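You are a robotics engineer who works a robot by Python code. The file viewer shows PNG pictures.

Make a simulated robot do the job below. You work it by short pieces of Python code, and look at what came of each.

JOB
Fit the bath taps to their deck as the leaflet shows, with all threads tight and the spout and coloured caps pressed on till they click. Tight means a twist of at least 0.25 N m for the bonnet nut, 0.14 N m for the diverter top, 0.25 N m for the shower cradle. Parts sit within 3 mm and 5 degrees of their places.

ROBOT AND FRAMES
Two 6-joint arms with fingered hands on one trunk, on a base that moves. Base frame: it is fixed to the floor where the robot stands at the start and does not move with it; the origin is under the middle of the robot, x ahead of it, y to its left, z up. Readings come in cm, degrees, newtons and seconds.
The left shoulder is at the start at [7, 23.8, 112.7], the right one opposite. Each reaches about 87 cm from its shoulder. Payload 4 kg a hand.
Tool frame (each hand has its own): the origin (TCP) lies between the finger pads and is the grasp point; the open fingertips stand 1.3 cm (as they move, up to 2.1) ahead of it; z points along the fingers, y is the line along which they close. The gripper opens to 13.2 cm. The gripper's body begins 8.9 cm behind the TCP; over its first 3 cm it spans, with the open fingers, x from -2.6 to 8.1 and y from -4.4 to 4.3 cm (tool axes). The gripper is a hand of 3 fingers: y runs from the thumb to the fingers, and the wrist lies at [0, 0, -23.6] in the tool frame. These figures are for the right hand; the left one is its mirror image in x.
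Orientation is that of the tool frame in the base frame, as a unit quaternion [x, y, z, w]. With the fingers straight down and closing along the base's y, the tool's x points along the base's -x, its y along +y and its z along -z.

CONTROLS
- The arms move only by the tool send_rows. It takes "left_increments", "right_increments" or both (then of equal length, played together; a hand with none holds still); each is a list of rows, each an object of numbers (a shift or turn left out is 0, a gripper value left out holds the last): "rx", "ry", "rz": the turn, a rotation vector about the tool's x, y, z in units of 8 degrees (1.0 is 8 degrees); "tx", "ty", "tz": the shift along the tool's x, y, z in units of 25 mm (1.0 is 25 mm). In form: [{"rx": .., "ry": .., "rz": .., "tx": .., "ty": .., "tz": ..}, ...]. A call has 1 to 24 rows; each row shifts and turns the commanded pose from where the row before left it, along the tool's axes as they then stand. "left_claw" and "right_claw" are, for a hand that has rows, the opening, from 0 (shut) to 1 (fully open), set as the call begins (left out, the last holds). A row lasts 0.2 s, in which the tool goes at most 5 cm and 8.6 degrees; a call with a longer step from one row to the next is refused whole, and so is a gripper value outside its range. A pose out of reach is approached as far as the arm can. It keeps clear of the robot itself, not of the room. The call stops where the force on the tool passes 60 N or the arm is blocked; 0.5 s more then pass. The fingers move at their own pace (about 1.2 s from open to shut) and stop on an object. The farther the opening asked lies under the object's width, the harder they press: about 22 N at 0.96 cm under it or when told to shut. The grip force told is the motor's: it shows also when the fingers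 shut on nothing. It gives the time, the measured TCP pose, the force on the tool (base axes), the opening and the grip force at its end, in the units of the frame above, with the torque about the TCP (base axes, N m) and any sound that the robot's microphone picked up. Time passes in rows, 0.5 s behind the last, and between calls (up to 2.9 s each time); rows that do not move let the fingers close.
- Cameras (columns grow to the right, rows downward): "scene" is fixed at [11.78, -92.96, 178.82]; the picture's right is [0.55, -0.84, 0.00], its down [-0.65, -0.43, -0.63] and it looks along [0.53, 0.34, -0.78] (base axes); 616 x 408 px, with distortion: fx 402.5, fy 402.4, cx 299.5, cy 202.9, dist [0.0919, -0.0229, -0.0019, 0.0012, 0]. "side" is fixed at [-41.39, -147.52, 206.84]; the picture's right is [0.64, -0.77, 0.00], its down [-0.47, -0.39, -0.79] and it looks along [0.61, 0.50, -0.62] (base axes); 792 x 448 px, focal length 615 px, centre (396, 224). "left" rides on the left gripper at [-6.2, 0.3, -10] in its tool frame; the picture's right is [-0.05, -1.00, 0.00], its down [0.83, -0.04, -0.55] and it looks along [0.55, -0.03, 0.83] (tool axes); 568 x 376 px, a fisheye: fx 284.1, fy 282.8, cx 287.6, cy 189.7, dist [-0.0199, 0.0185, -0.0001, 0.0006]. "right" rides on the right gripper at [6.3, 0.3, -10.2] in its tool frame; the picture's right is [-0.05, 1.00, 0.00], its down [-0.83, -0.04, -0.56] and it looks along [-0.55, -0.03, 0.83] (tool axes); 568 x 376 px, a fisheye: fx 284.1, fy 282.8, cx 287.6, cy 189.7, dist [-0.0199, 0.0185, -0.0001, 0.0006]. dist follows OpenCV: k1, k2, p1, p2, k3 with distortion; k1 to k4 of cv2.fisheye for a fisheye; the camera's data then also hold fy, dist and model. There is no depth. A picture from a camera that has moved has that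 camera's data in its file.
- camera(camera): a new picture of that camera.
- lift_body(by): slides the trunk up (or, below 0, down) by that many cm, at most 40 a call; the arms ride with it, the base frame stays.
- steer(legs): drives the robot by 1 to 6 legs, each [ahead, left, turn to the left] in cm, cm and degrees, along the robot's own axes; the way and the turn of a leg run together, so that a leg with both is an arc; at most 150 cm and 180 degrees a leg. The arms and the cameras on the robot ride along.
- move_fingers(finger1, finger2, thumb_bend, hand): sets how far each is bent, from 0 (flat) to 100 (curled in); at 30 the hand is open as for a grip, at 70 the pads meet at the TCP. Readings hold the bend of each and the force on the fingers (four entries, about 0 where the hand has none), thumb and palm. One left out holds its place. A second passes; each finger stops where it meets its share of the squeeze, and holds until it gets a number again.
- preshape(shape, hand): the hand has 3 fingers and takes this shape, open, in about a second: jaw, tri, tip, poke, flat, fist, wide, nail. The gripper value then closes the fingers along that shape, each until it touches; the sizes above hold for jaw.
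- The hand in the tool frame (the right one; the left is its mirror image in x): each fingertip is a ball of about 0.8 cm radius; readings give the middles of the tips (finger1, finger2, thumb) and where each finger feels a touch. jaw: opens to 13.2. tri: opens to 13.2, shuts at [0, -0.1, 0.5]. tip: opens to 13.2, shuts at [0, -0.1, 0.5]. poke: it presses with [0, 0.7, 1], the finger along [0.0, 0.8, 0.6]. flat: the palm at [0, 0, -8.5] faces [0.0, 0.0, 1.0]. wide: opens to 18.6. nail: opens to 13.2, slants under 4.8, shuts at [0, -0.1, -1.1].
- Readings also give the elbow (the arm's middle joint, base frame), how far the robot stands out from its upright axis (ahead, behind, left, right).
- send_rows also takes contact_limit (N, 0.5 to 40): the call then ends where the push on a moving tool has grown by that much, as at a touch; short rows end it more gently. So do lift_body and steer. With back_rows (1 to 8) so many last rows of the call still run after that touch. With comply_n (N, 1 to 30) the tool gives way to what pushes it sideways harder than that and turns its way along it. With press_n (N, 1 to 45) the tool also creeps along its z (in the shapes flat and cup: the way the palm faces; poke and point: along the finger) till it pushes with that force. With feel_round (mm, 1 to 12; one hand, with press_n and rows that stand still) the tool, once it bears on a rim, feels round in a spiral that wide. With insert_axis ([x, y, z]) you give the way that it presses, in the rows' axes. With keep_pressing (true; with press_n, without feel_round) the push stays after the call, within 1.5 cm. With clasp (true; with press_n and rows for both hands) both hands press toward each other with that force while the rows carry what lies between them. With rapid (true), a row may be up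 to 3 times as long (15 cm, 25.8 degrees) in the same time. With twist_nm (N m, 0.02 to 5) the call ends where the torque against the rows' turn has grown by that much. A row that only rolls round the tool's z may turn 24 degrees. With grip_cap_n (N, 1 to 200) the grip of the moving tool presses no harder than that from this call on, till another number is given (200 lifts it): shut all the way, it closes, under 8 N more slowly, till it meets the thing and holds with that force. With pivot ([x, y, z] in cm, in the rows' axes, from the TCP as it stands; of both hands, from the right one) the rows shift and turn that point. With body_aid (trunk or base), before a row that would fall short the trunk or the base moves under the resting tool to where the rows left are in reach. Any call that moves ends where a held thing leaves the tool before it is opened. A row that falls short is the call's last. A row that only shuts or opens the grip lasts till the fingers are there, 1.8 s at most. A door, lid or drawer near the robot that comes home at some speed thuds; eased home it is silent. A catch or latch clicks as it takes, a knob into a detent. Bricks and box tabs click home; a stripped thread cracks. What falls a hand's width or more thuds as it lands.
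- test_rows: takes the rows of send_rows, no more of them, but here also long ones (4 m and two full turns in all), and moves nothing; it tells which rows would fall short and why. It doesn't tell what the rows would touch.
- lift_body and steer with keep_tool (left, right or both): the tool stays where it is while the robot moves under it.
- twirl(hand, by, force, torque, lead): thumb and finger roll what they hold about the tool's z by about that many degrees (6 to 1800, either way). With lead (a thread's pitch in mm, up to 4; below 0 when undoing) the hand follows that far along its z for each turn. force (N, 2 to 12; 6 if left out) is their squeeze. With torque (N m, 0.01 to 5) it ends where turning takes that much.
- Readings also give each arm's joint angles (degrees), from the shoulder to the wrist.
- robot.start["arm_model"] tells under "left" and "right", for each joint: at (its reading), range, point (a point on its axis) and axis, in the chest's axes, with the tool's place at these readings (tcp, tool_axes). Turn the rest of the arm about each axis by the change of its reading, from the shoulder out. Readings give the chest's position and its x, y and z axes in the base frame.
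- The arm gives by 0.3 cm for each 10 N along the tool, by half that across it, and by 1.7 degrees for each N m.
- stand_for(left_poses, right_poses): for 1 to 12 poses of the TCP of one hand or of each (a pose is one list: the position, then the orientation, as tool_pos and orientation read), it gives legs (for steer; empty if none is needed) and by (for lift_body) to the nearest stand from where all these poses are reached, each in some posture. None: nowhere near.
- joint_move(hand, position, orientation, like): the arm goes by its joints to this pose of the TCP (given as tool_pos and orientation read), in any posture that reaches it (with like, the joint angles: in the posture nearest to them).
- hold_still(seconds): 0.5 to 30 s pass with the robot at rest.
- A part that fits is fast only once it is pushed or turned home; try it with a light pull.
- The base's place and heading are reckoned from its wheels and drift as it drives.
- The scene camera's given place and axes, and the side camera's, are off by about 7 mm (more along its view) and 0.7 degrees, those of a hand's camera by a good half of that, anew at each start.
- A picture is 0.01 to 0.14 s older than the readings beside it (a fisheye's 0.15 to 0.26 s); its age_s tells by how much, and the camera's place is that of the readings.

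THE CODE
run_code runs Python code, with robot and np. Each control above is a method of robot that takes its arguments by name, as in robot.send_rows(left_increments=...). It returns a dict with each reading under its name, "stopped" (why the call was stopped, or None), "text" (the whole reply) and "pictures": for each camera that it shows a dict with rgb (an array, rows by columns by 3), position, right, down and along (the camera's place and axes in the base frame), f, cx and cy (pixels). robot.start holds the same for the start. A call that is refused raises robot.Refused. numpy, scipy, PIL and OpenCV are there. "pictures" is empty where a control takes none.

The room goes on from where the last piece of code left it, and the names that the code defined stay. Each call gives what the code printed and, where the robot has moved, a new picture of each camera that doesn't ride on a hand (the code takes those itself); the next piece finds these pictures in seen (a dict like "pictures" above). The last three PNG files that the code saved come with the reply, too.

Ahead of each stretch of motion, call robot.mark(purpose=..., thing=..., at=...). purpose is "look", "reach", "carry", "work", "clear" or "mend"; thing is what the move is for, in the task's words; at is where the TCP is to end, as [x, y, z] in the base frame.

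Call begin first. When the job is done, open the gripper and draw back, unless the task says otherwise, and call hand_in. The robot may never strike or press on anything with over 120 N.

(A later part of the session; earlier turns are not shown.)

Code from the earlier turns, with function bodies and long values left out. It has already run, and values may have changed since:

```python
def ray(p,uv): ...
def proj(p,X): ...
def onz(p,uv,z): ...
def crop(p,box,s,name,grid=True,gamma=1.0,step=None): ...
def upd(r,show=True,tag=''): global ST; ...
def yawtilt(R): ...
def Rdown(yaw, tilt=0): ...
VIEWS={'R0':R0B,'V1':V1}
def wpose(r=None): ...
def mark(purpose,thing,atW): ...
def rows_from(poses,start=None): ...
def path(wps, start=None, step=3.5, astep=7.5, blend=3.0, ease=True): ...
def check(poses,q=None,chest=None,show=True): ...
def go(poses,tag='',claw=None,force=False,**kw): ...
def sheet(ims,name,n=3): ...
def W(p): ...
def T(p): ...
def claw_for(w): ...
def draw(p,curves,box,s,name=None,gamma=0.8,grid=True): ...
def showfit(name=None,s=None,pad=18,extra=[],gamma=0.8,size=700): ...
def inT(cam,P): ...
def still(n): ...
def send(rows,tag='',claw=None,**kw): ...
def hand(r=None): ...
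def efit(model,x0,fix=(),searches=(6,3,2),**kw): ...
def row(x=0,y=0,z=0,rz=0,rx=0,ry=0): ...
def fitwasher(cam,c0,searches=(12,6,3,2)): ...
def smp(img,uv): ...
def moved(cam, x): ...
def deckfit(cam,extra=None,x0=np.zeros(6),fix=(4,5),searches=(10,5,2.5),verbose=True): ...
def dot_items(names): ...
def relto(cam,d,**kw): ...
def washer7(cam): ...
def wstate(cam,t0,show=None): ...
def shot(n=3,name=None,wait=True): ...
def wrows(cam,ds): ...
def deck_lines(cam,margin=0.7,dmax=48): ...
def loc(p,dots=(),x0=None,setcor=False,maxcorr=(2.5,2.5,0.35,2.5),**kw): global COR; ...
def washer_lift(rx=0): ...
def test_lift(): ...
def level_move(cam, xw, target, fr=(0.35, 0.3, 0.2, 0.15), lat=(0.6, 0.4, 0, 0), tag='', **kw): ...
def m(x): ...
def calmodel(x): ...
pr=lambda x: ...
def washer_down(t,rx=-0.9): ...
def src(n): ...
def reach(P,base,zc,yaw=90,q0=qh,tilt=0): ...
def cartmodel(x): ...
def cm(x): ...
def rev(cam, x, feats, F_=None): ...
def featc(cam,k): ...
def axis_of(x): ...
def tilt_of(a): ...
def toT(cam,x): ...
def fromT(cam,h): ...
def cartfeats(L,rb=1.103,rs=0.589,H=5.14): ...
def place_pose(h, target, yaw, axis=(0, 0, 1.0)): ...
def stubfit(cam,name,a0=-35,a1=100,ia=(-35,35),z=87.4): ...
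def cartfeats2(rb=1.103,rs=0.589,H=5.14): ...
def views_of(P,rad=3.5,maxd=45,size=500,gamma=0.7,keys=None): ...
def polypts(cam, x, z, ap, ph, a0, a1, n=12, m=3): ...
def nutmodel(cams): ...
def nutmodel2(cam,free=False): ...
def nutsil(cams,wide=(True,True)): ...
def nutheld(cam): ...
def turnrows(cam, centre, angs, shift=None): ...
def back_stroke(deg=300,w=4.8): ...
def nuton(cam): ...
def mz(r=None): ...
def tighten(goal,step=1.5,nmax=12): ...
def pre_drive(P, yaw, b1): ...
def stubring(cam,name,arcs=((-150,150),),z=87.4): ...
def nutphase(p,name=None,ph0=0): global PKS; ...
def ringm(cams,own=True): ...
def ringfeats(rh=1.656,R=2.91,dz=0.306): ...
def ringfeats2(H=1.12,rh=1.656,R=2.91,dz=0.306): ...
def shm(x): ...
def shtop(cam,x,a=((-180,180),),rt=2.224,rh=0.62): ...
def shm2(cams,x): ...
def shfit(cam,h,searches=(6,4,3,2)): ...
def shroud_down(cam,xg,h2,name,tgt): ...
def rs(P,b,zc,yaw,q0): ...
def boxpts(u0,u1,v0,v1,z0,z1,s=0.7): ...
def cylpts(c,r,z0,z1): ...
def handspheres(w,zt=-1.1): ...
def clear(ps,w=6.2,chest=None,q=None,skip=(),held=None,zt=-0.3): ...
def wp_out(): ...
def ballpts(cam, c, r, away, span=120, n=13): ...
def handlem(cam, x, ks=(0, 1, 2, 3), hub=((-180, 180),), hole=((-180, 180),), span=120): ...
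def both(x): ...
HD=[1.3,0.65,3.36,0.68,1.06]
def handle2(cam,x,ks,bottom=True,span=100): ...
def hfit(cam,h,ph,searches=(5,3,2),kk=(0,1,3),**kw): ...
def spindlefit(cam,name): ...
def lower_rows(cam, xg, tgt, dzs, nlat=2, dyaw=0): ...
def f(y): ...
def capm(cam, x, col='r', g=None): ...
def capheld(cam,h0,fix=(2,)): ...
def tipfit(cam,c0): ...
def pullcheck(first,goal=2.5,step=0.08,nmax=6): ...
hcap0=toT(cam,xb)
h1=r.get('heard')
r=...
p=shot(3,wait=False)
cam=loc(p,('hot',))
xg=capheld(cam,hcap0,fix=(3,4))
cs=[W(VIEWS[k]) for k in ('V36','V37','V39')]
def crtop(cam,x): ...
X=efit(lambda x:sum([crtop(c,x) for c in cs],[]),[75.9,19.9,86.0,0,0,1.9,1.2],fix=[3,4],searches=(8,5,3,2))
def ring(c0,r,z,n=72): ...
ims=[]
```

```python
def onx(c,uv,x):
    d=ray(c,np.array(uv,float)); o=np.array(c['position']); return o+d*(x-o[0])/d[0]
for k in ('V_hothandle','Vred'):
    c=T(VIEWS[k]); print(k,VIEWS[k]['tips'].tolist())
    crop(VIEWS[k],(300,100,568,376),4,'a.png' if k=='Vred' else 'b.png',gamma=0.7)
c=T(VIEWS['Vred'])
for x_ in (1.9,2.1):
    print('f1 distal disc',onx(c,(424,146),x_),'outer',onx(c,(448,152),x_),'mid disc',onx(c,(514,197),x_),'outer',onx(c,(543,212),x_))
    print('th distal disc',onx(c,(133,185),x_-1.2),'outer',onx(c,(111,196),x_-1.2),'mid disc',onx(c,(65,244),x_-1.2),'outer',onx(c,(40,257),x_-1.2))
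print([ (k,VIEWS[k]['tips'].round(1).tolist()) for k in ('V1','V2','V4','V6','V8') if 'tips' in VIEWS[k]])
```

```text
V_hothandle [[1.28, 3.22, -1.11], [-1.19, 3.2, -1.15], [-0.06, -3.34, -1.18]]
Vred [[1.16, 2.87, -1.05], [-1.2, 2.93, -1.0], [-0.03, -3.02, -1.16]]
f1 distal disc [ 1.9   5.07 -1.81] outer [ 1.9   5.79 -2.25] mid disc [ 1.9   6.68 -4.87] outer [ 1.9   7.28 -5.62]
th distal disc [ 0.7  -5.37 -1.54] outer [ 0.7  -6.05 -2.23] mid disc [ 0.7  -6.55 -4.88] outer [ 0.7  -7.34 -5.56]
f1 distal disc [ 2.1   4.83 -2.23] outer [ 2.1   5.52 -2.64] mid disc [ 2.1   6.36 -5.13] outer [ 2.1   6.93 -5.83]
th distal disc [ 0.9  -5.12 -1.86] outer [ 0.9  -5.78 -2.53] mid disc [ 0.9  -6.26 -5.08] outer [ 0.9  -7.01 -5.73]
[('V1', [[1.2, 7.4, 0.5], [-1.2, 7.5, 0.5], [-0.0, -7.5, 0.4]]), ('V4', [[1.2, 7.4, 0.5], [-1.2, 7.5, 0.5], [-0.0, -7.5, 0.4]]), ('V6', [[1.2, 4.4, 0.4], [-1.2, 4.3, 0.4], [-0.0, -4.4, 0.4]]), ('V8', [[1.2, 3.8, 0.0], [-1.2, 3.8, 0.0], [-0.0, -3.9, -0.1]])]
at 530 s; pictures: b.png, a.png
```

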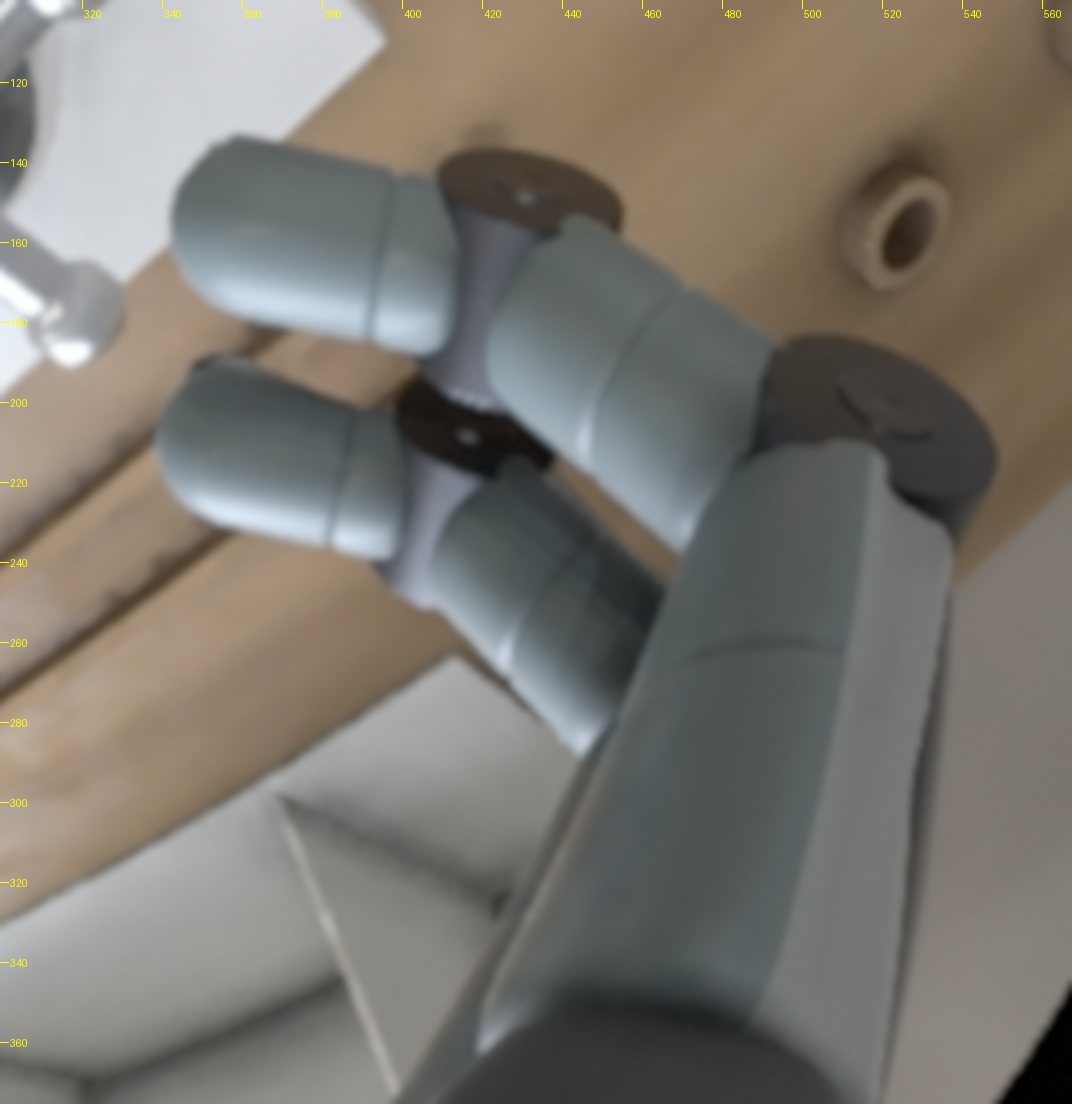

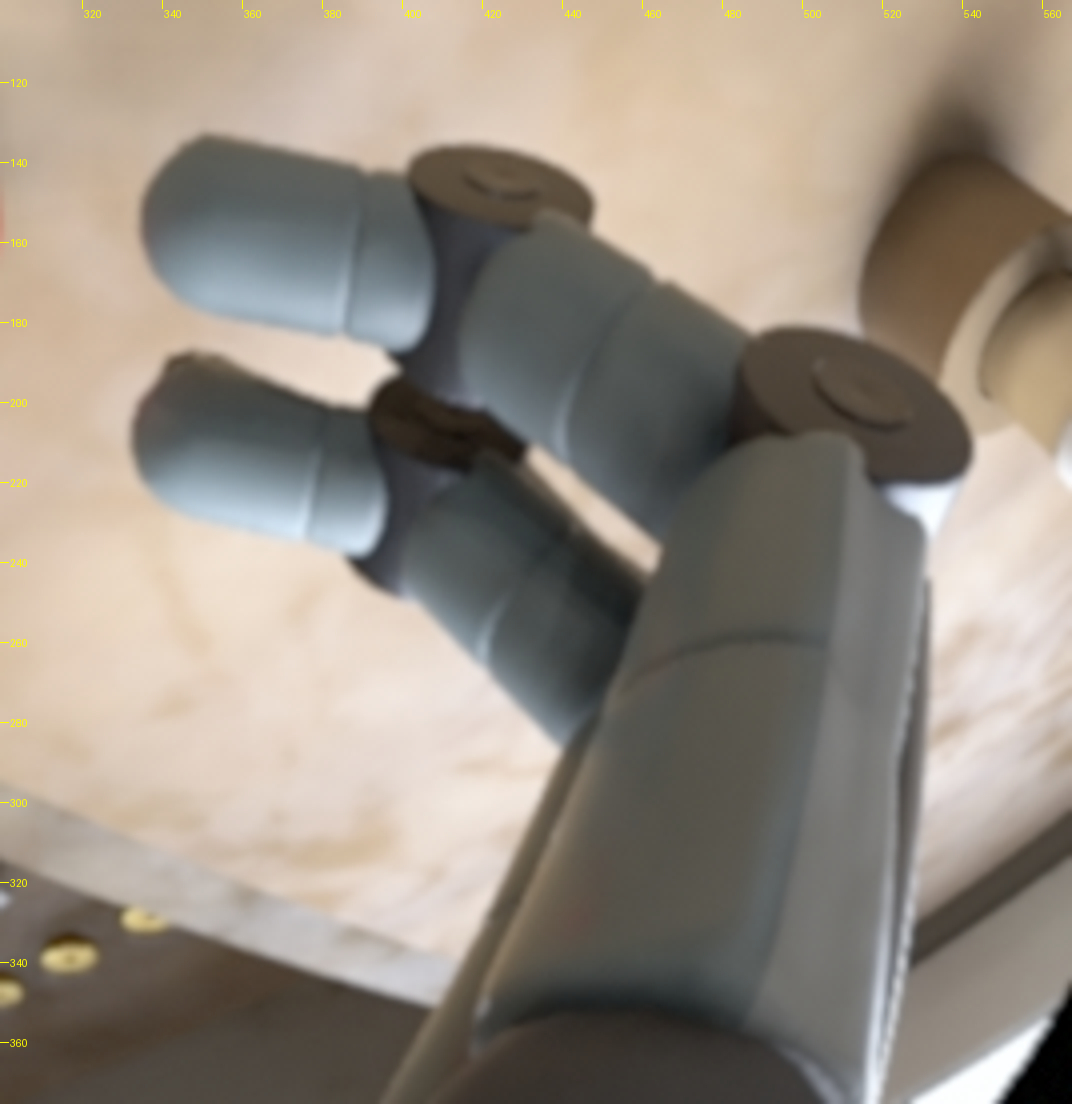

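```python
print(HD)
P0,R0=wpose()
up=P0+[0,0.2,3.4]
ps=path([[63.5,-5.5,96],[74.5,17,93.5],([75.85,19.95,90],225)],start=(up,R0),step=3.3,astep=8.2)
Q=clear(ps,w=4.2); print(len(ps))
Q=clear([(np.array([75.85,19.95,z]),Rdown(225)) for z in (88,86,84.6,84)],q=Q[-1])
rows=rows_from([(P0+[0,0,1.5],R0),(up,R0)]+ps+[(np.array([75.85,19.95,z]),Rdown(225)) for z in (88,86,84.6,84)])
print(len(rows),robot.test_rows(right_increments=rows)['text'][:300])
```

```text
[1.3, 0.65, 3.36, 0.68, 1.06]
check n 13 err 0.01 qmin [-57.  33.  61.  33. -83. -61.] qmax [ 13.  66. 127.  46. -59.  80.] qend [ 13.  33.  61.  33. -78. -61.] elbow zmin 122
{'hot': (1.0, 0, [0.0, -3.0, -0.0])}
13
check n 4 err 0.00 qmin [ 15.  28.  41.  29. -75. -68.] qmax [ 20.  31.  55.  31. -67. -63.] qend [ 20.  28.  41.  29. -67. -68.] elbow zmin 122
{}
19 every row is in reach
right fingertips at the last pose, as now bent (base frame): [[75.6, 9.9, 85.4], [77.5, 11.4, 85.4], [78.4, 8.3, 85.4]]
at 530 s; pictures: scene, side
```

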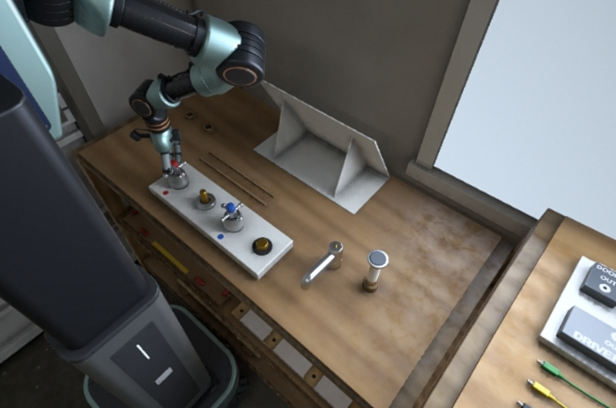

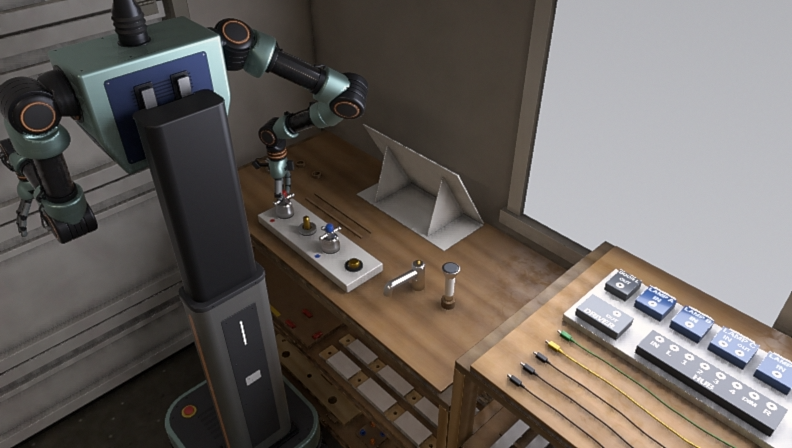

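```python
cam=W(shot(1,wait=False)); P0=cam['Pt']
mark('clear','red cap',P0+[0,0.2,3.7])
r=send(wrows(cam,[[0,0,-0.08],[0,0,0],[0,0,.2],[0,0,.7],[0,0,1.1],[0,0.1,1.1],[0,0.1,0.7]]),'release',claw=claw_for(4.2)); hand()
p=shot(2,'Vreddone',wait=False); crop(p,(150,20,420,240),4,'a.png',gamma=0.8)
assert r['stopped'] is None
mark('reach','shower cradle',[75.85,19.95,84.6])
ps=path([[63.5,-5.5,96.3],[74.5,17,93.5],([75.85,19.95,90],225)],step=3.3,astep=8.2)
r=go(ps,'to cradle')
r=upd(robot.preshape(shape='jaw',hand='right'),tag='jaw'); hand()
p=shot(4,'Vcradle'); cam=W(p); crop(p,(0,0,568,376),2,'b.png',gamma=0.8)
x=efit(lambda x:crtop(cam,x),[75.85,19.95,86.1,0,0,1.88,1.195],fix=[2,3,4],searches=(12,8,4,2)); print(cam['Pt'],inT(cam,x[:3]))
```

```text
release t532.3 P [61.99 -8.86 95.49] yaw 134.4 tilt 0.4 F [0.68 0.19 0.  ] M [ 0.01 -0.01 -0.01] w 4.03 gf 0.2 q [-61, 64, 0, 128, 32, -57, 87] base [ 25.   -24.51  89.43] zc 148.0 STOP: None
    right joints allow a turn about the tool's z of : [80.0, -260.0]
    stops so far : 1
   tips [[1.26, 2.87, -1.05], [-1.26, 2.87, -1.02], [-0.01, -3.09, -1.14]] bend [61.0, 62.0, 42.0] ff [0.0, 0.0, 0.1, 0.1, 0.0, 0.0]
to cradle t535.6 P [75.81 19.98 89.88] yaw -134.8 tilt 0.1 F [-0.44  1.05  1.1 ] M [ 0.01  0.   -0.01] w 4.03 gf 0.1 q [12, 33, 0, 61, 33, -78, -61] base [ 24.99 -24.51  89.43] zc 148.3 STOP: None
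    right joints allow a turn about the tool's z of : [230.0, -110.0]
    stops so far : 1
jaw t536.5 P [75.82 20.02 89.89] yaw -135.1 tilt 0.2 F [-0.05 -0.41  0.8 ] M [ 0.    0.   -0.02] w 12.99 gf 0.0 q [12, 33, 0, 61, 33, -78, -61] base [ 25.   -24.51  89.43] zc 148.3 STOP: None
    stops so far : 1
   tips [[1.26, 7.41, 0.52], [-1.24, 7.31, 0.56], [-0.03, -7.33, 0.45]] bend [30.0, 30.0, 32.0] ff [0.1, 0.0, 0.0, 0.1, 0.0, 0.1]
fit [76.114, 19.846, 86.1, 0.0, 0.0, 1.848, 1.2] n 144 / 144 med|r| 0.22
[75.83 19.99 89.83] [-0.09 -0.31  3.73]
at 537 s; pictures: scene, side, a.png, b.png
```

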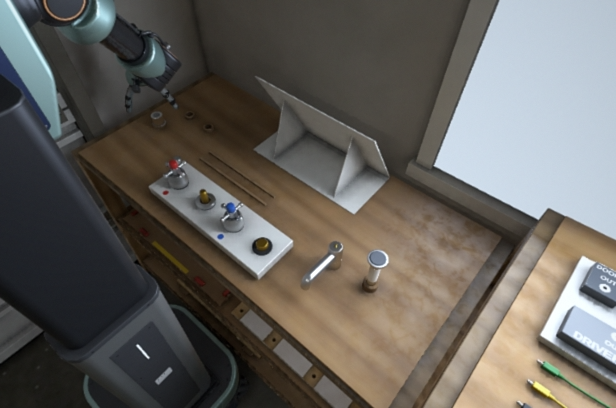

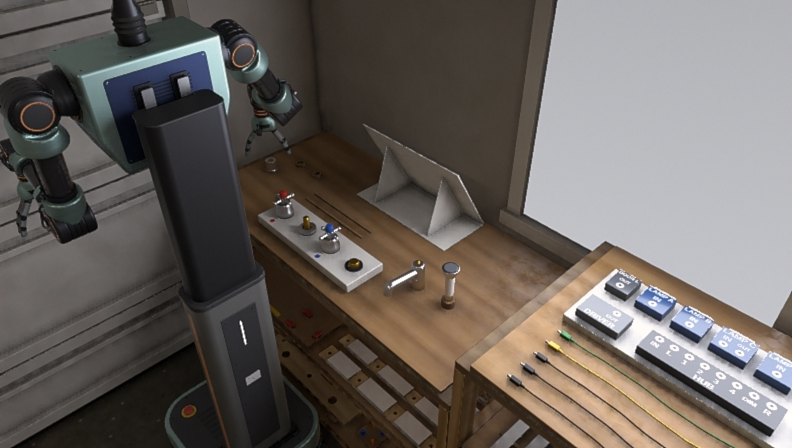

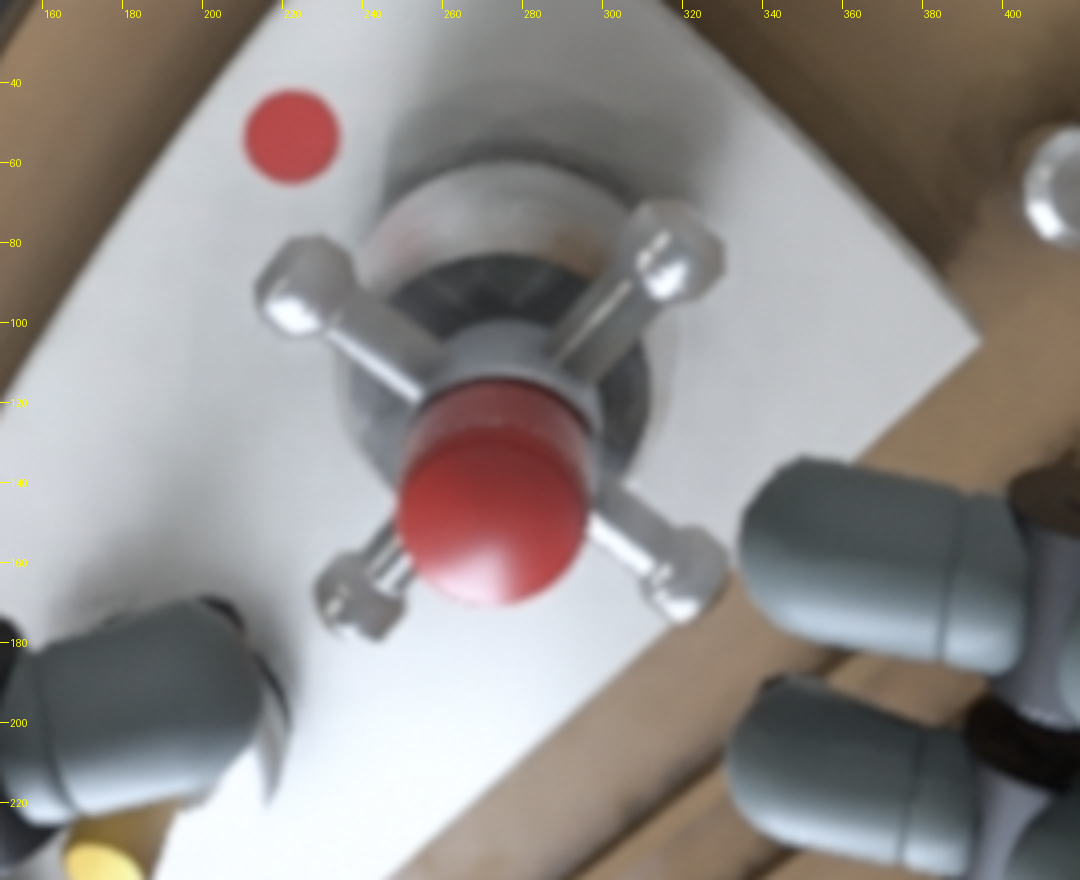

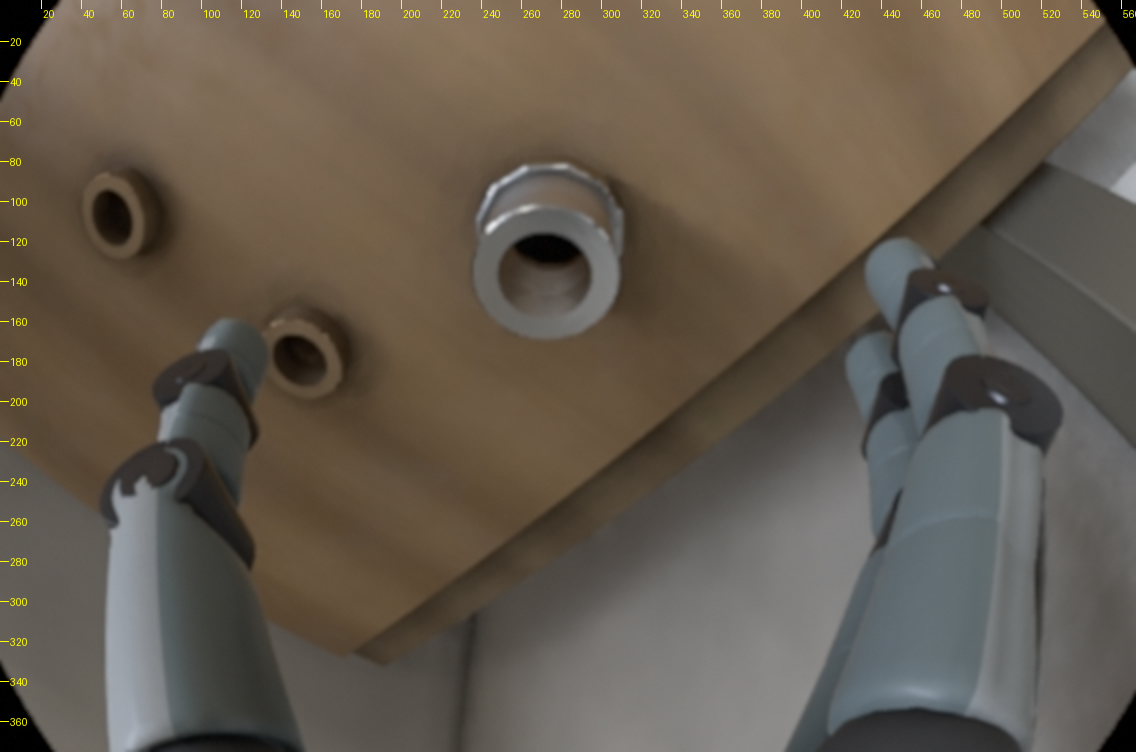

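```python
CR=[1.86,1.2]; xc=x.copy()
tgt=np.array([x[0],x[1],84.75])
ps=path([tgt+[0,0,2.5],(tgt,262)],start=(cam['Pt'],cam['Rt']),step=1.2,astep=8,blend=1.0)
check(ps)
r=send(rows_from(ps,(cam['Pt'],cam['Rt'])),'down',claw=claw_for(5.6),contact_limit=4); hand()
p=shot(3,'Vcradle2'); cam=W(p); crop(p,(0,0,568,376),2,'b.png',gamma=0.8)
x=efit(lambda x:crtop(cam,x),[x[0],x[1],86.1,0,0]+CR,fix=[3,4,5,6],searches=(8,4,2)); print(cam['Pt'],inT(cam,x[:3]))
```

```text
check n 6 err 0.00 qmin [  14.   29.   43.   29.  -77. -105.] qmax [ 19.  32.  59.  32. -68. -66.] qend [  19.   29.   43.   29.  -68. -105.] elbow zmin 123
down t539.7 P [76.18 19.74 84.86] yaw -98.2 tilt 0.2 F [-1.17  0.46 -0.7 ] M [-0.    0.02 -0.02] w 5.61 gf 0.1 q [18, 29, 0, 45, 30, -68, -104] base [ 25.   -24.51  89.43] zc 148.3 STOP: None
    right joints allow a turn about the tool's z of : [270.0, -60.0]
    stops so far : 1
   tips [[1.24, 3.5, 0.42], [-1.2, 3.6, 0.48], [0.0, -3.71, 0.39]] bend [53.0, 53.0, 53.0] ff [0.0, 0.1, 0.0, 0.1, 0.0, 0.1]
fit [76.136, 19.694, 86.226, 0.0, 0.0, 1.86, 1.2] n 140 / 144 med|r| 0.16
[76.27 19.73 84.82] [ 0.06  0.13 -1.41]
at 540 s; pictures: scene, side, b.png
```

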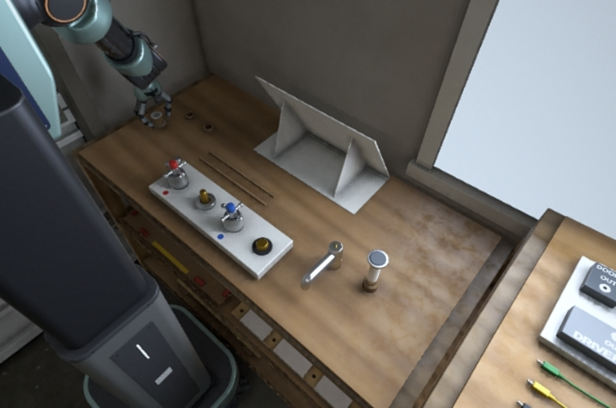

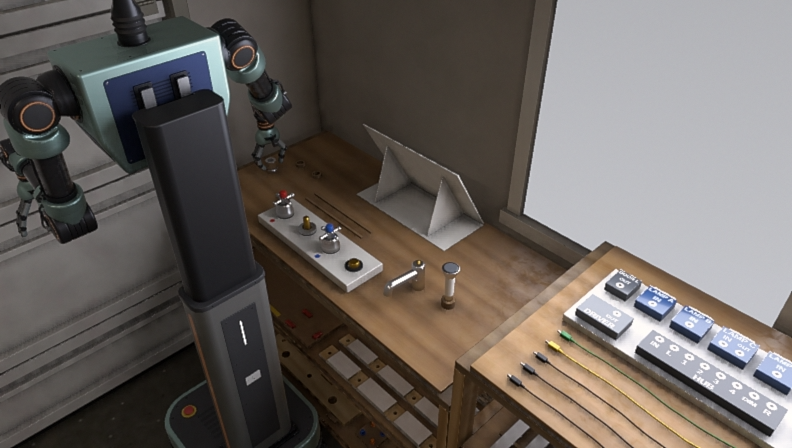

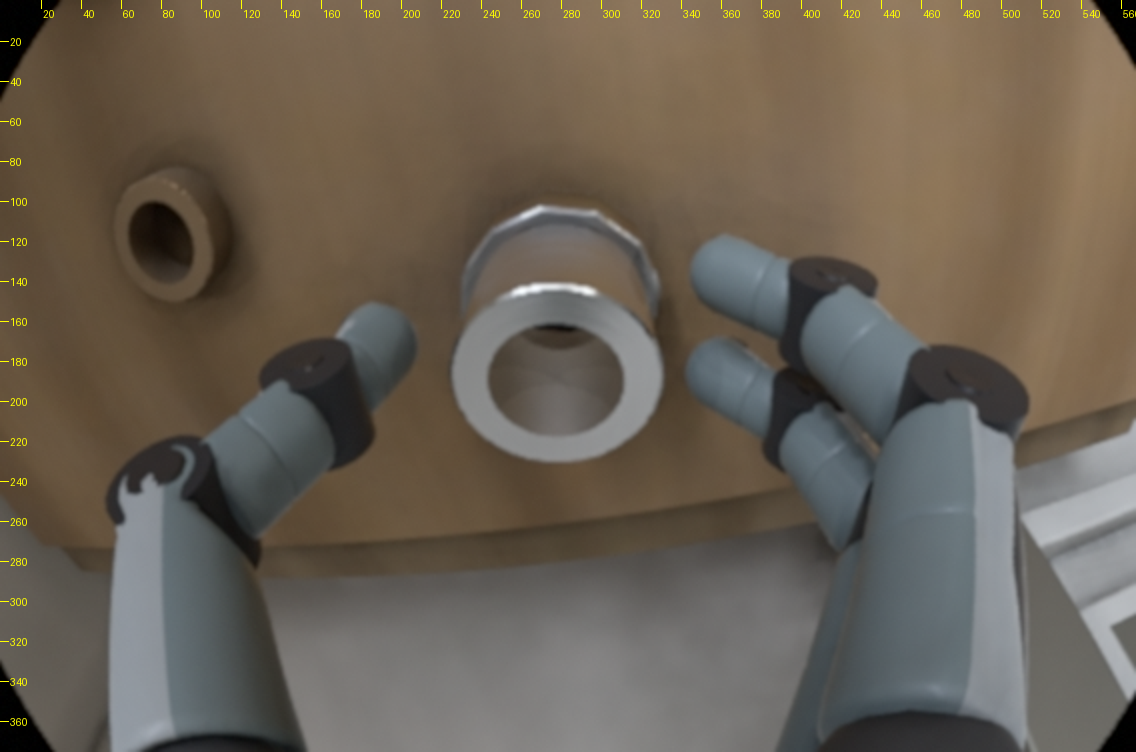

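```python
r=send([row(x=0.04,y=0.08)]+still(6),'pinch',claw=0,grip_cap_n=12); hand()
p=shot(3,'Vcradleheld',wait=False); cam=W(p); crop(p,(100,60,470,330),3,'b.png',gamma=0.8)
x=efit(lambda x:crtop(cam,x),[x[0],x[1],86.15,0,0]+CR,fix=[5,6],searches=(8,4,2)); print(cam['Pt'],toT(cam,x)); showfit('a.png')
x0=efit(lambda x:crtop(cam,x),[x[0],x[1],86.15,0,0]+CR,fix=[3,4,5,6],searches=(3,2)); print(toT(cam,x0))
```

```text
pinch t543.2 P [76.04 19.72 84.74] yaw -98.2 tilt 0.1 F [-0.19 -0.12 -0.2 ] M [ 0.02 -0.08  0.03] w 3.02 gf 8.6 q [18, 29, 0, 45, 30, -68, -104] base [ 25.   -24.51  89.43] zc 148.1 STOP: None
    left_mean force : [-0.09, 0.02, 0.02]
    right_mean force : [0.62, -0.18, 0.11]
    right_touch : [[0.85, 1.68, 0.48], [-0.76, 1.91, 0.49], [0.04, -1.74, 0.42]]
    right joints allow a turn about the tool's z of : [270.0, -60.0]
    stops so far : 1
   tips [[1.19, 2.15, 0.49], [-1.21, 2.29, 0.47], [0.0, -2.31, 0.4]] bend [61.0, 61.0, 61.0] ff [2.8, 4.0, 0.1, 0.0, 7.4, 0.0]
fit [76.015, 19.737, 86.248, -0.13, 0.385, 1.86, 1.2] n 139 / 144 med|r| 0.17
[76.16 19.74 84.78] (array([ 0.02,  0.14, -1.46]), array([-0.  , -0.01, -1.  ]))
fit [76.015, 19.744, 86.236, 0.0, 0.0, 1.86, 1.2] n 138 / 144 med|r| 0.20
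(array([ 0.02,  0.14, -1.45]), array([ 0.,  0., -1.]))
at 543 s; pictures: scene, side, b.png, a.png
```

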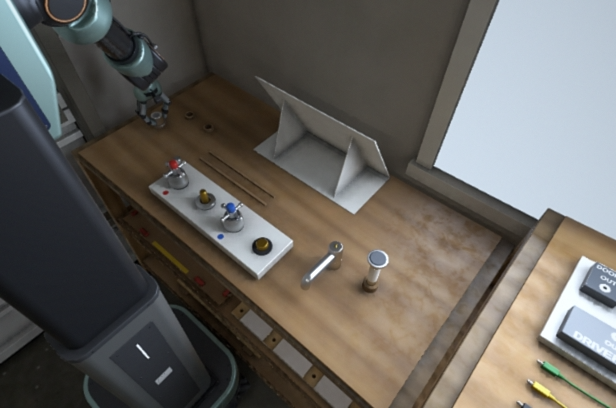

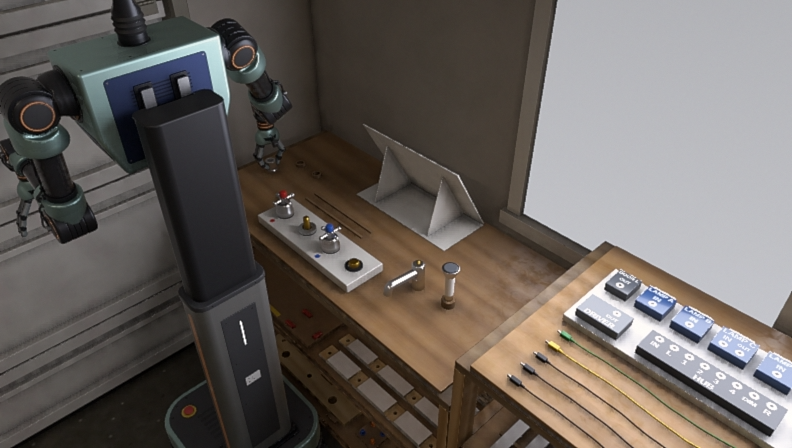

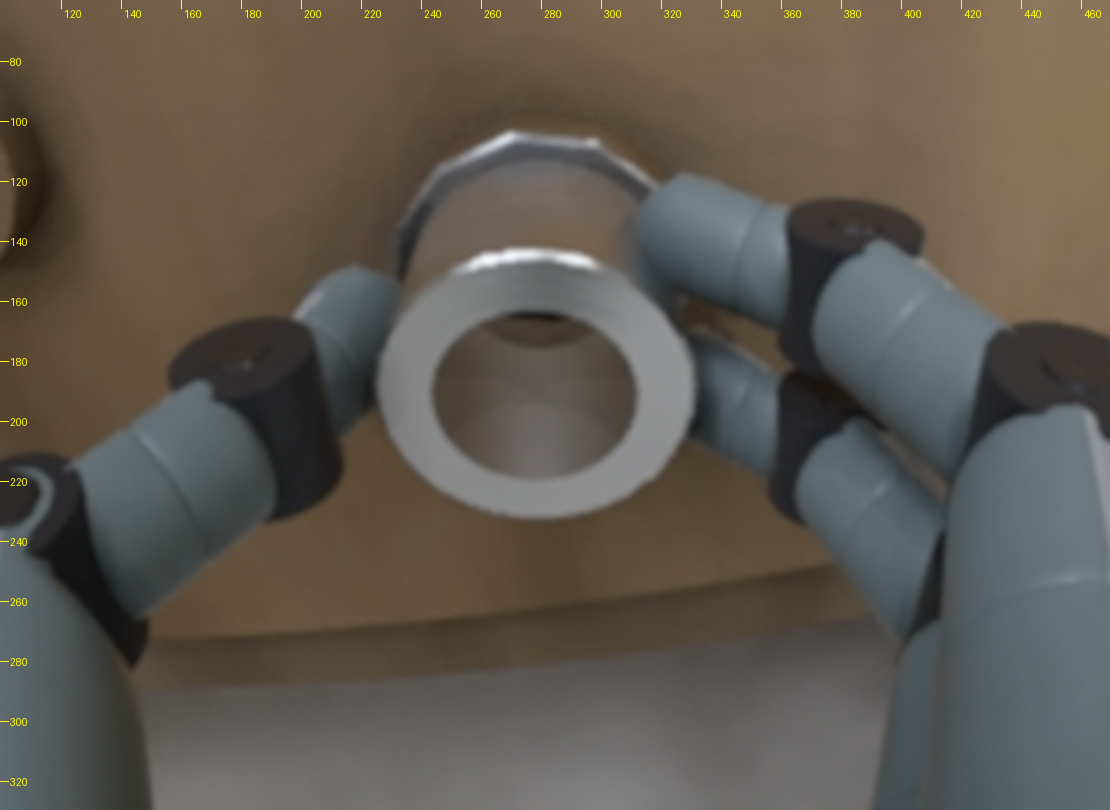

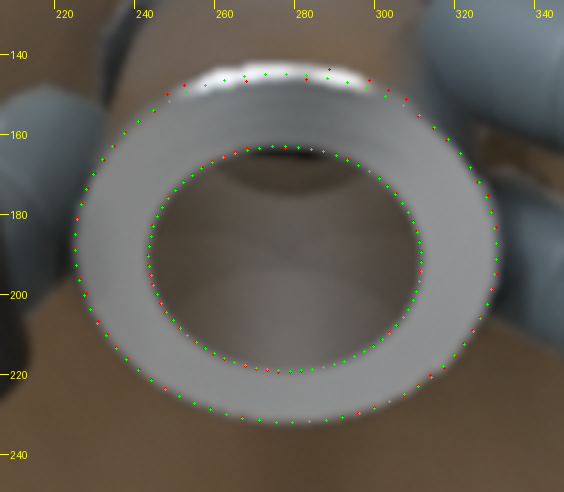

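```python
PKS={}
def crfull(cam,x,g=None):
    ap,dz,ph=x[5:8] if g is None else g
    return rev(cam,x,[('a',0,CR[0],30,330),('a',0,CR[1],-180,180)])+[(cam,cam['rgb'],polypts(cam,x,-dz,ap,ph,-80,40),0)]
xx=efit(lambda x:crfull(cam,x),np.r_[x0[:5],2.2,3.2,262],fix=[3,4],searches=(5,3,2)); showfit('c.png'); CRG=xx[5:8].copy(); hcr0=toT(cam,xx); print(hcr0)
ims=views_of([67,-61.45,87],rad=8,maxd=45,size=500)
sheet(ims[:6],'a.png',3); sheet(ims[6:12],'b.png',3)
```

```text
fit [76.014, 19.741, 86.24, 0.0, 0.0, 2.227, 3.311, 253.933] n 142 / 144 med|r| 0.20
(array([ 0.02,  0.14, -1.46]), array([ 0.,  0., -1.]))
[('V8', 21), ('V73', 21), ('Vspout1', 21), ('V9', 22), ('V7', 22), ('V14', 25), ('V17', 26), ('V83', 34), ('V84', 36), ('V46', 36), ('V82', 36), ('V45', 36), ('V20', 37), ('Vbluehover', 38), ('Vbluedone', 39), ('V77', 39), ('V6', 43)]
at 543 s; pictures: c.png, a.png, b.png
```

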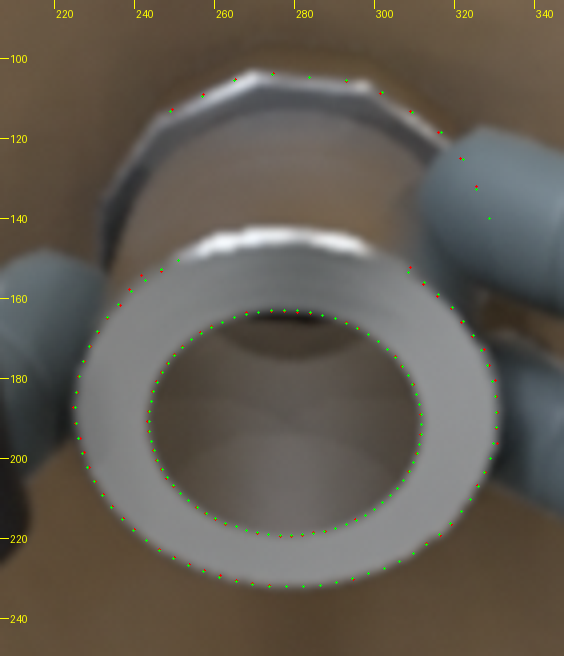

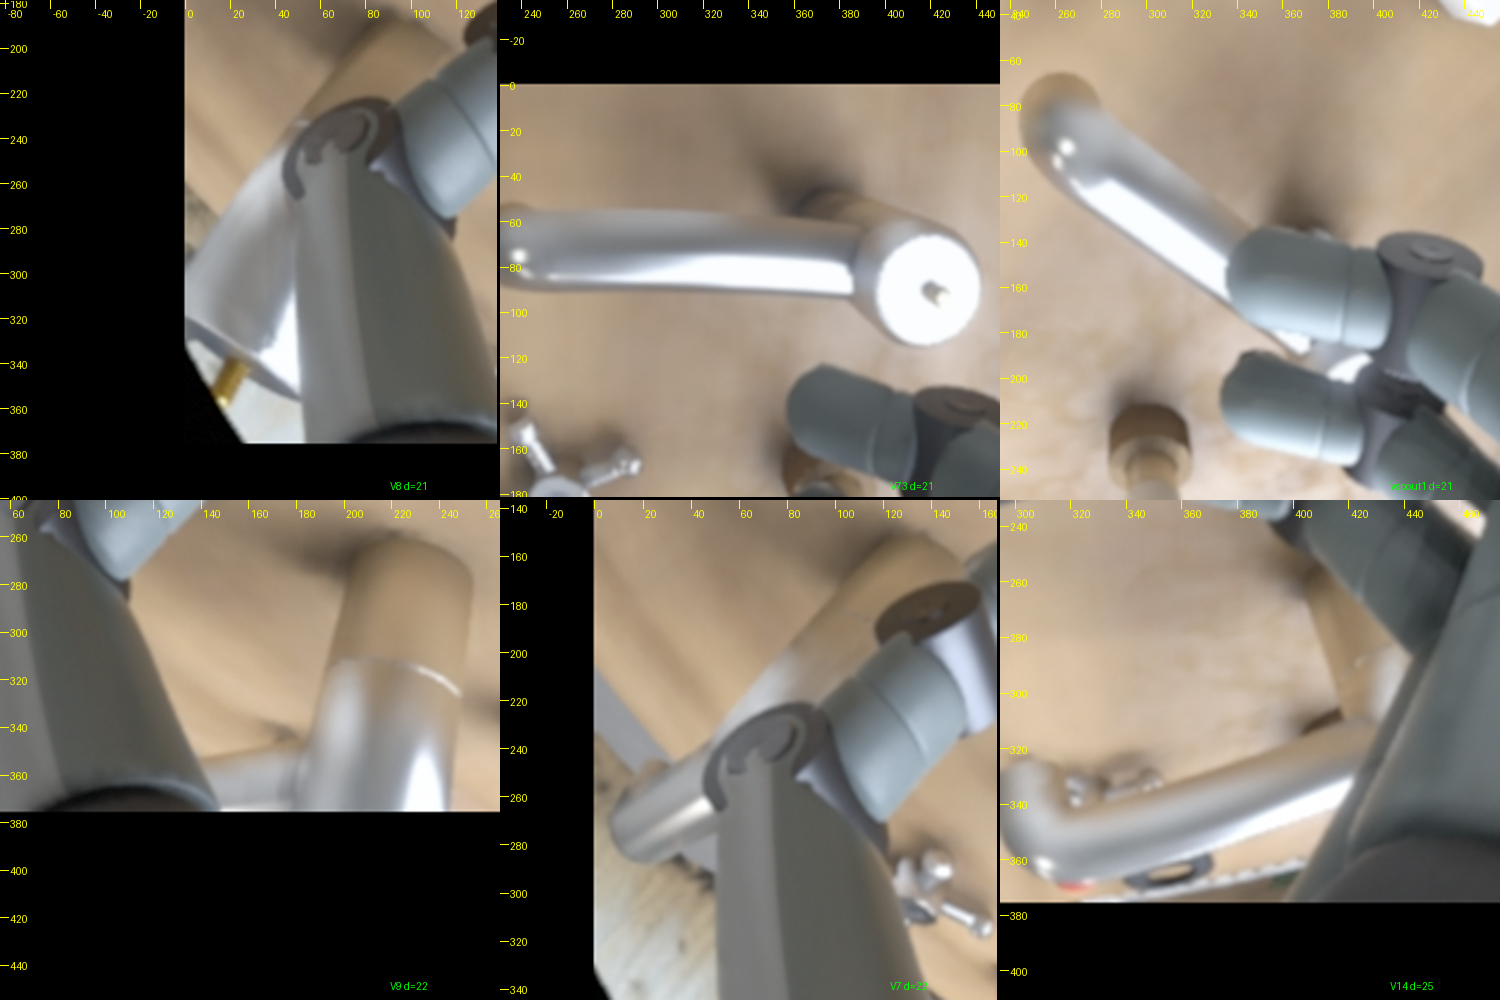

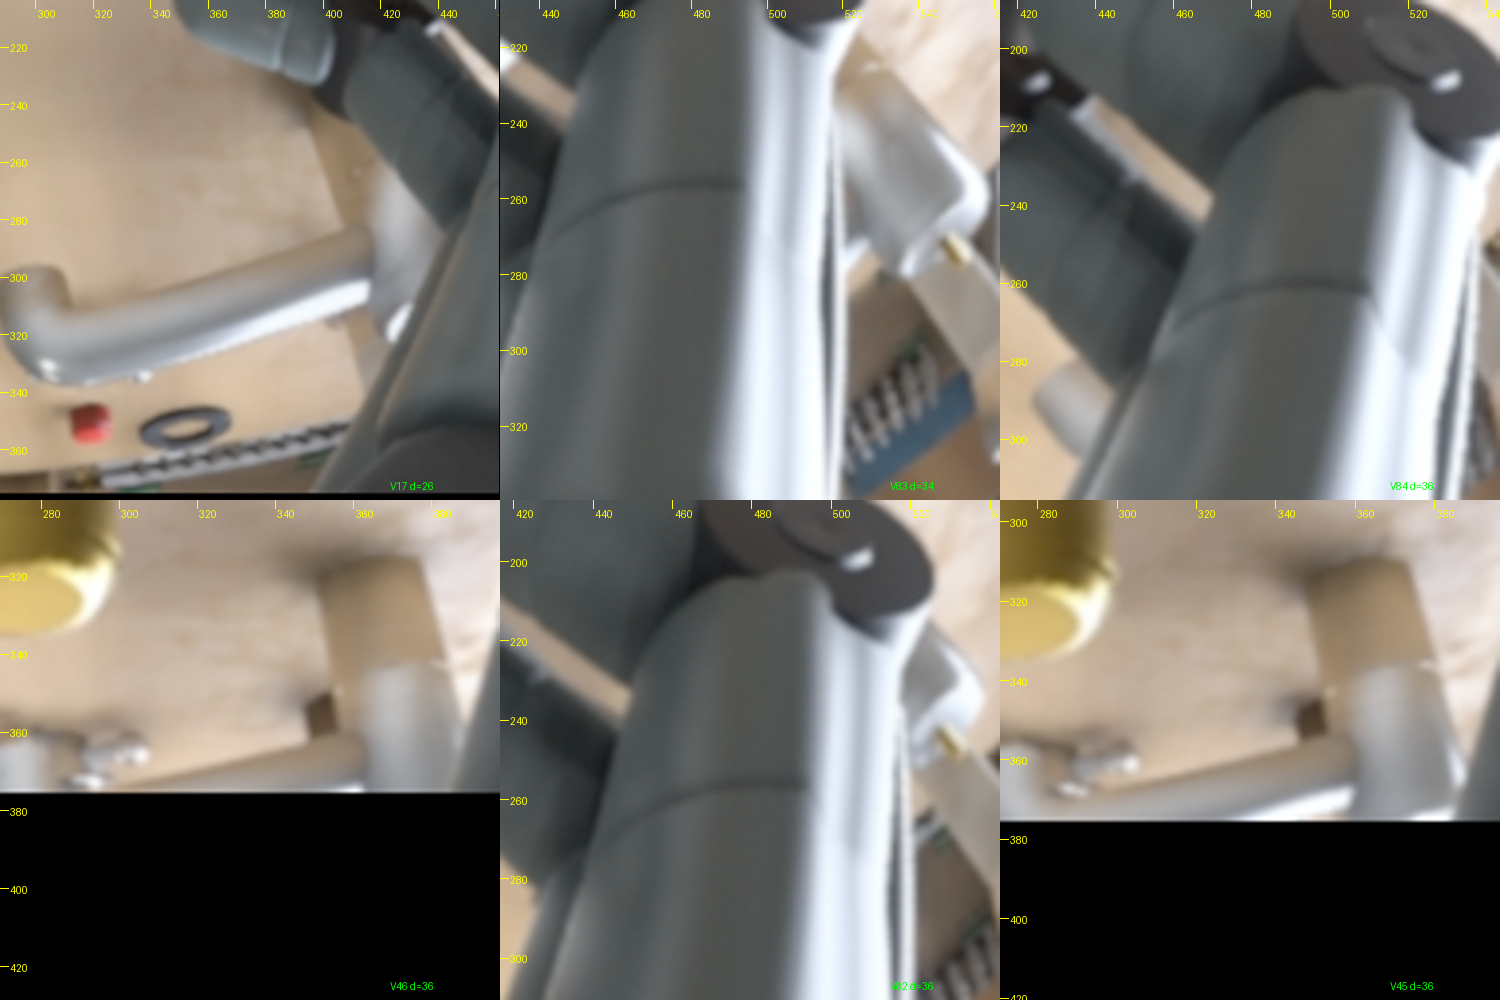

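```python
b1=[22.9,-75,88]
qq=[-28, 43, 0, 116, 37, -82, -120]
print('stub4',[rs([61.83,-44.3,z],b1,148.2,345,qq) for z in (88.3,91,99.2)])
qq=[-28, 43, 0, 116, 37, -82, 120]
print('spout',[rs([71.7,-61.45,z],b1,148.2,35,qq) for z in (88.5,91,94)])
print('spig',[rs([61.83,-21.16,z],b1,148.2,35,[10,20,0,70,15,-85,120]) for z in (93,96,99)])
Pp,yp=pre_drive([61.83,-44.3,99.0],320,b1); print(Pp,yp)
P0=wpose()[0]
ps=path([P0+[0,0,4],[70,13,96],(Pp,yp)],step=3.0,astep=8)
held=np.array([[0,0,2,2.3]])
Q=clear(ps,w=3,zt=0.5,held=held)
print(robot.test_rows(right_increments=rows_from(ps))['text'][:100])
```

```text
stub4 [(0.0, [-17, 27, 97, 26, -80, -164]), (0.0, [-18, 30, 103, 29, -83, -161]), (0.0, [-21, 43, 117, 40, -89, -149])]
spout [(0.0, [-55, 61, 102, 48, -42, 159]), (0.5, [-65, 74, 107, 48, -34, 172]), (11.2, [-66, 89, 114, 57, -24, 172])]
spig [(0.0, [29, 15, 54, 13, -84, 135]), (0.0, [28, 16, 61, 14, -90, 136]), (0.0, [28, 16, 67, 15, -96, 137])]
[63.15  7.15 99.  ] 321.43202628573283
check n 10 err 0.01 qmin [ -22.   30.   49.   31.  -87. -123.] qmax [  17.   46.  117.   43.  -71. -106.] qend [ -22.   46.  117.   42.  -87. -123.] elbow zmin 122
{}
every row is in reach
right fingertips at the last pose, as now bent (base frame): [[62.4, -3.9, 98.
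at 543 s; pictures: scene, side
```

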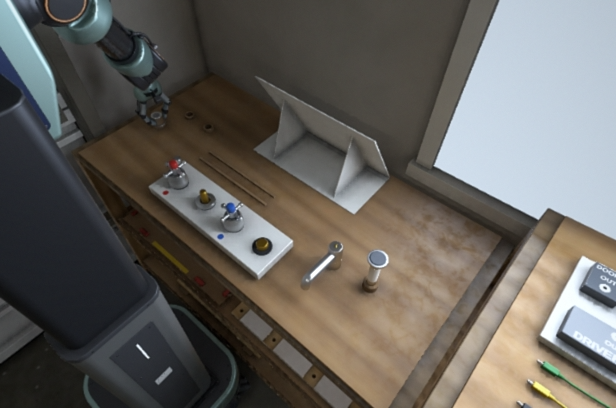

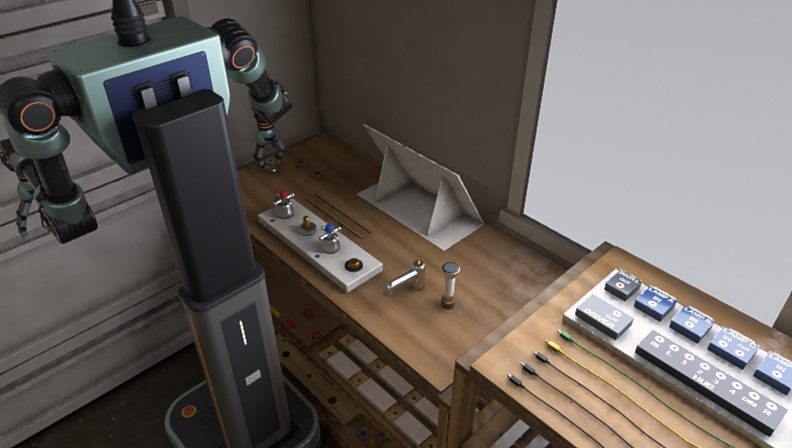

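```python
b1=[22.7,-84,88]
qq=[-28, 43, 0, 116, 37, -82, -120]
print('stub4',[rs([61.83,-44.3,z],b1,148.2,335,qq) for z in (88.3,91,99.2)])
qq=[-28, 43, 0, 116, 37, -82, 120]
print('spout',[rs([71.7,-61.45,z],b1,148.2,35,qq) for z in (88.5,91,94,96)])
Pp,yp=pre_drive([61.83,-43.5,99.0],318,b1); print(Pp,yp)
P0=wpose()[0]
ps=path([P0+[0,0,4],[70,18,96],(Pp,yp)],step=3.0,astep=8)
Q=clear(ps,w=3,zt=0.5,held=held)
mark('carry','shower cradle',[61.83,-44.3,89.5])
r=go(ps,'lift'); hand()
assert r['stopped'] is None and r['right_gripper_width']>2.6
p=shot(2,wait=False); cam=W(p); PKS={}
x=efit(lambda x:crfull(cam,np.r_[x[:5],CRG[:2],x[5]]),np.r_[fromT(cam,hcr0),CRG[2]-262+yawtilt(cam['Rt'])[0]],searches=(5,3,2)); print(toT(cam,x)); showfit('a.png')
```

```text
stub4 [(0.0, [1, 21, 82, 21, -83, -160]), (0.0, [0, 23, 88, 23, -88, -158]), (0.0, [-1, 29, 101, 30, -99, -151])]
spout [(0.0, [-34, 50, 96, 48, -60, 148]), (0.0, [-38, 57, 101, 51, -58, 154]), (0.0, [-46, 70, 106, 57, -52, 163]), (0.9, [-60, 91, 109, 62, -35, 172])]
[63.11 16.96 99.  ] 319.43202628573283
check n 9 err 0.00 qmin [   0.   30.   49.   30.  -99. -135.] qmax [  17.   35.  100.   35.  -71. -106.] qend [   0.   30.  100.   30.  -99. -135.] elbow zmin 120
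{}
lift t545.6 P [63.04 17.01 99.03] yaw -40.3 tilt 0.3 F [ 0.1   0.01 -2.1 ] M [-0.01  0.02  0.04] w 2.94 gf 11.3 q [0, 29, 0, 101, 29, -100, -135] base [ 25.   -24.51  89.43] zc 148.1 STOP: None
    right_touch : [[0.75, 1.68, 0.47], [-0.79, 1.91, 0.53], [0.0, -1.7, 0.43]]
    right joints allow a turn about the tool's z of : [300.0, -30.0]
    stops so far : 1
   tips [[1.19, 2.15, 0.49], [-1.21, 2.29, 0.47], [0.0, -2.31, 0.4]] bend [62.0, 61.0, 61.0] ff [5.2, 5.7, 0.0, 0.0, 10.3, 0.1]
fit [62.922, 16.937, 100.472, -1.312, -1.447, -34.074] n 141 / 144 med|r| 0.13
(array([-0.05,  0.14, -1.42]), array([-0.03, -0.  , -1.  ]))
at 546 s; pictures: scene, side, a.png
```

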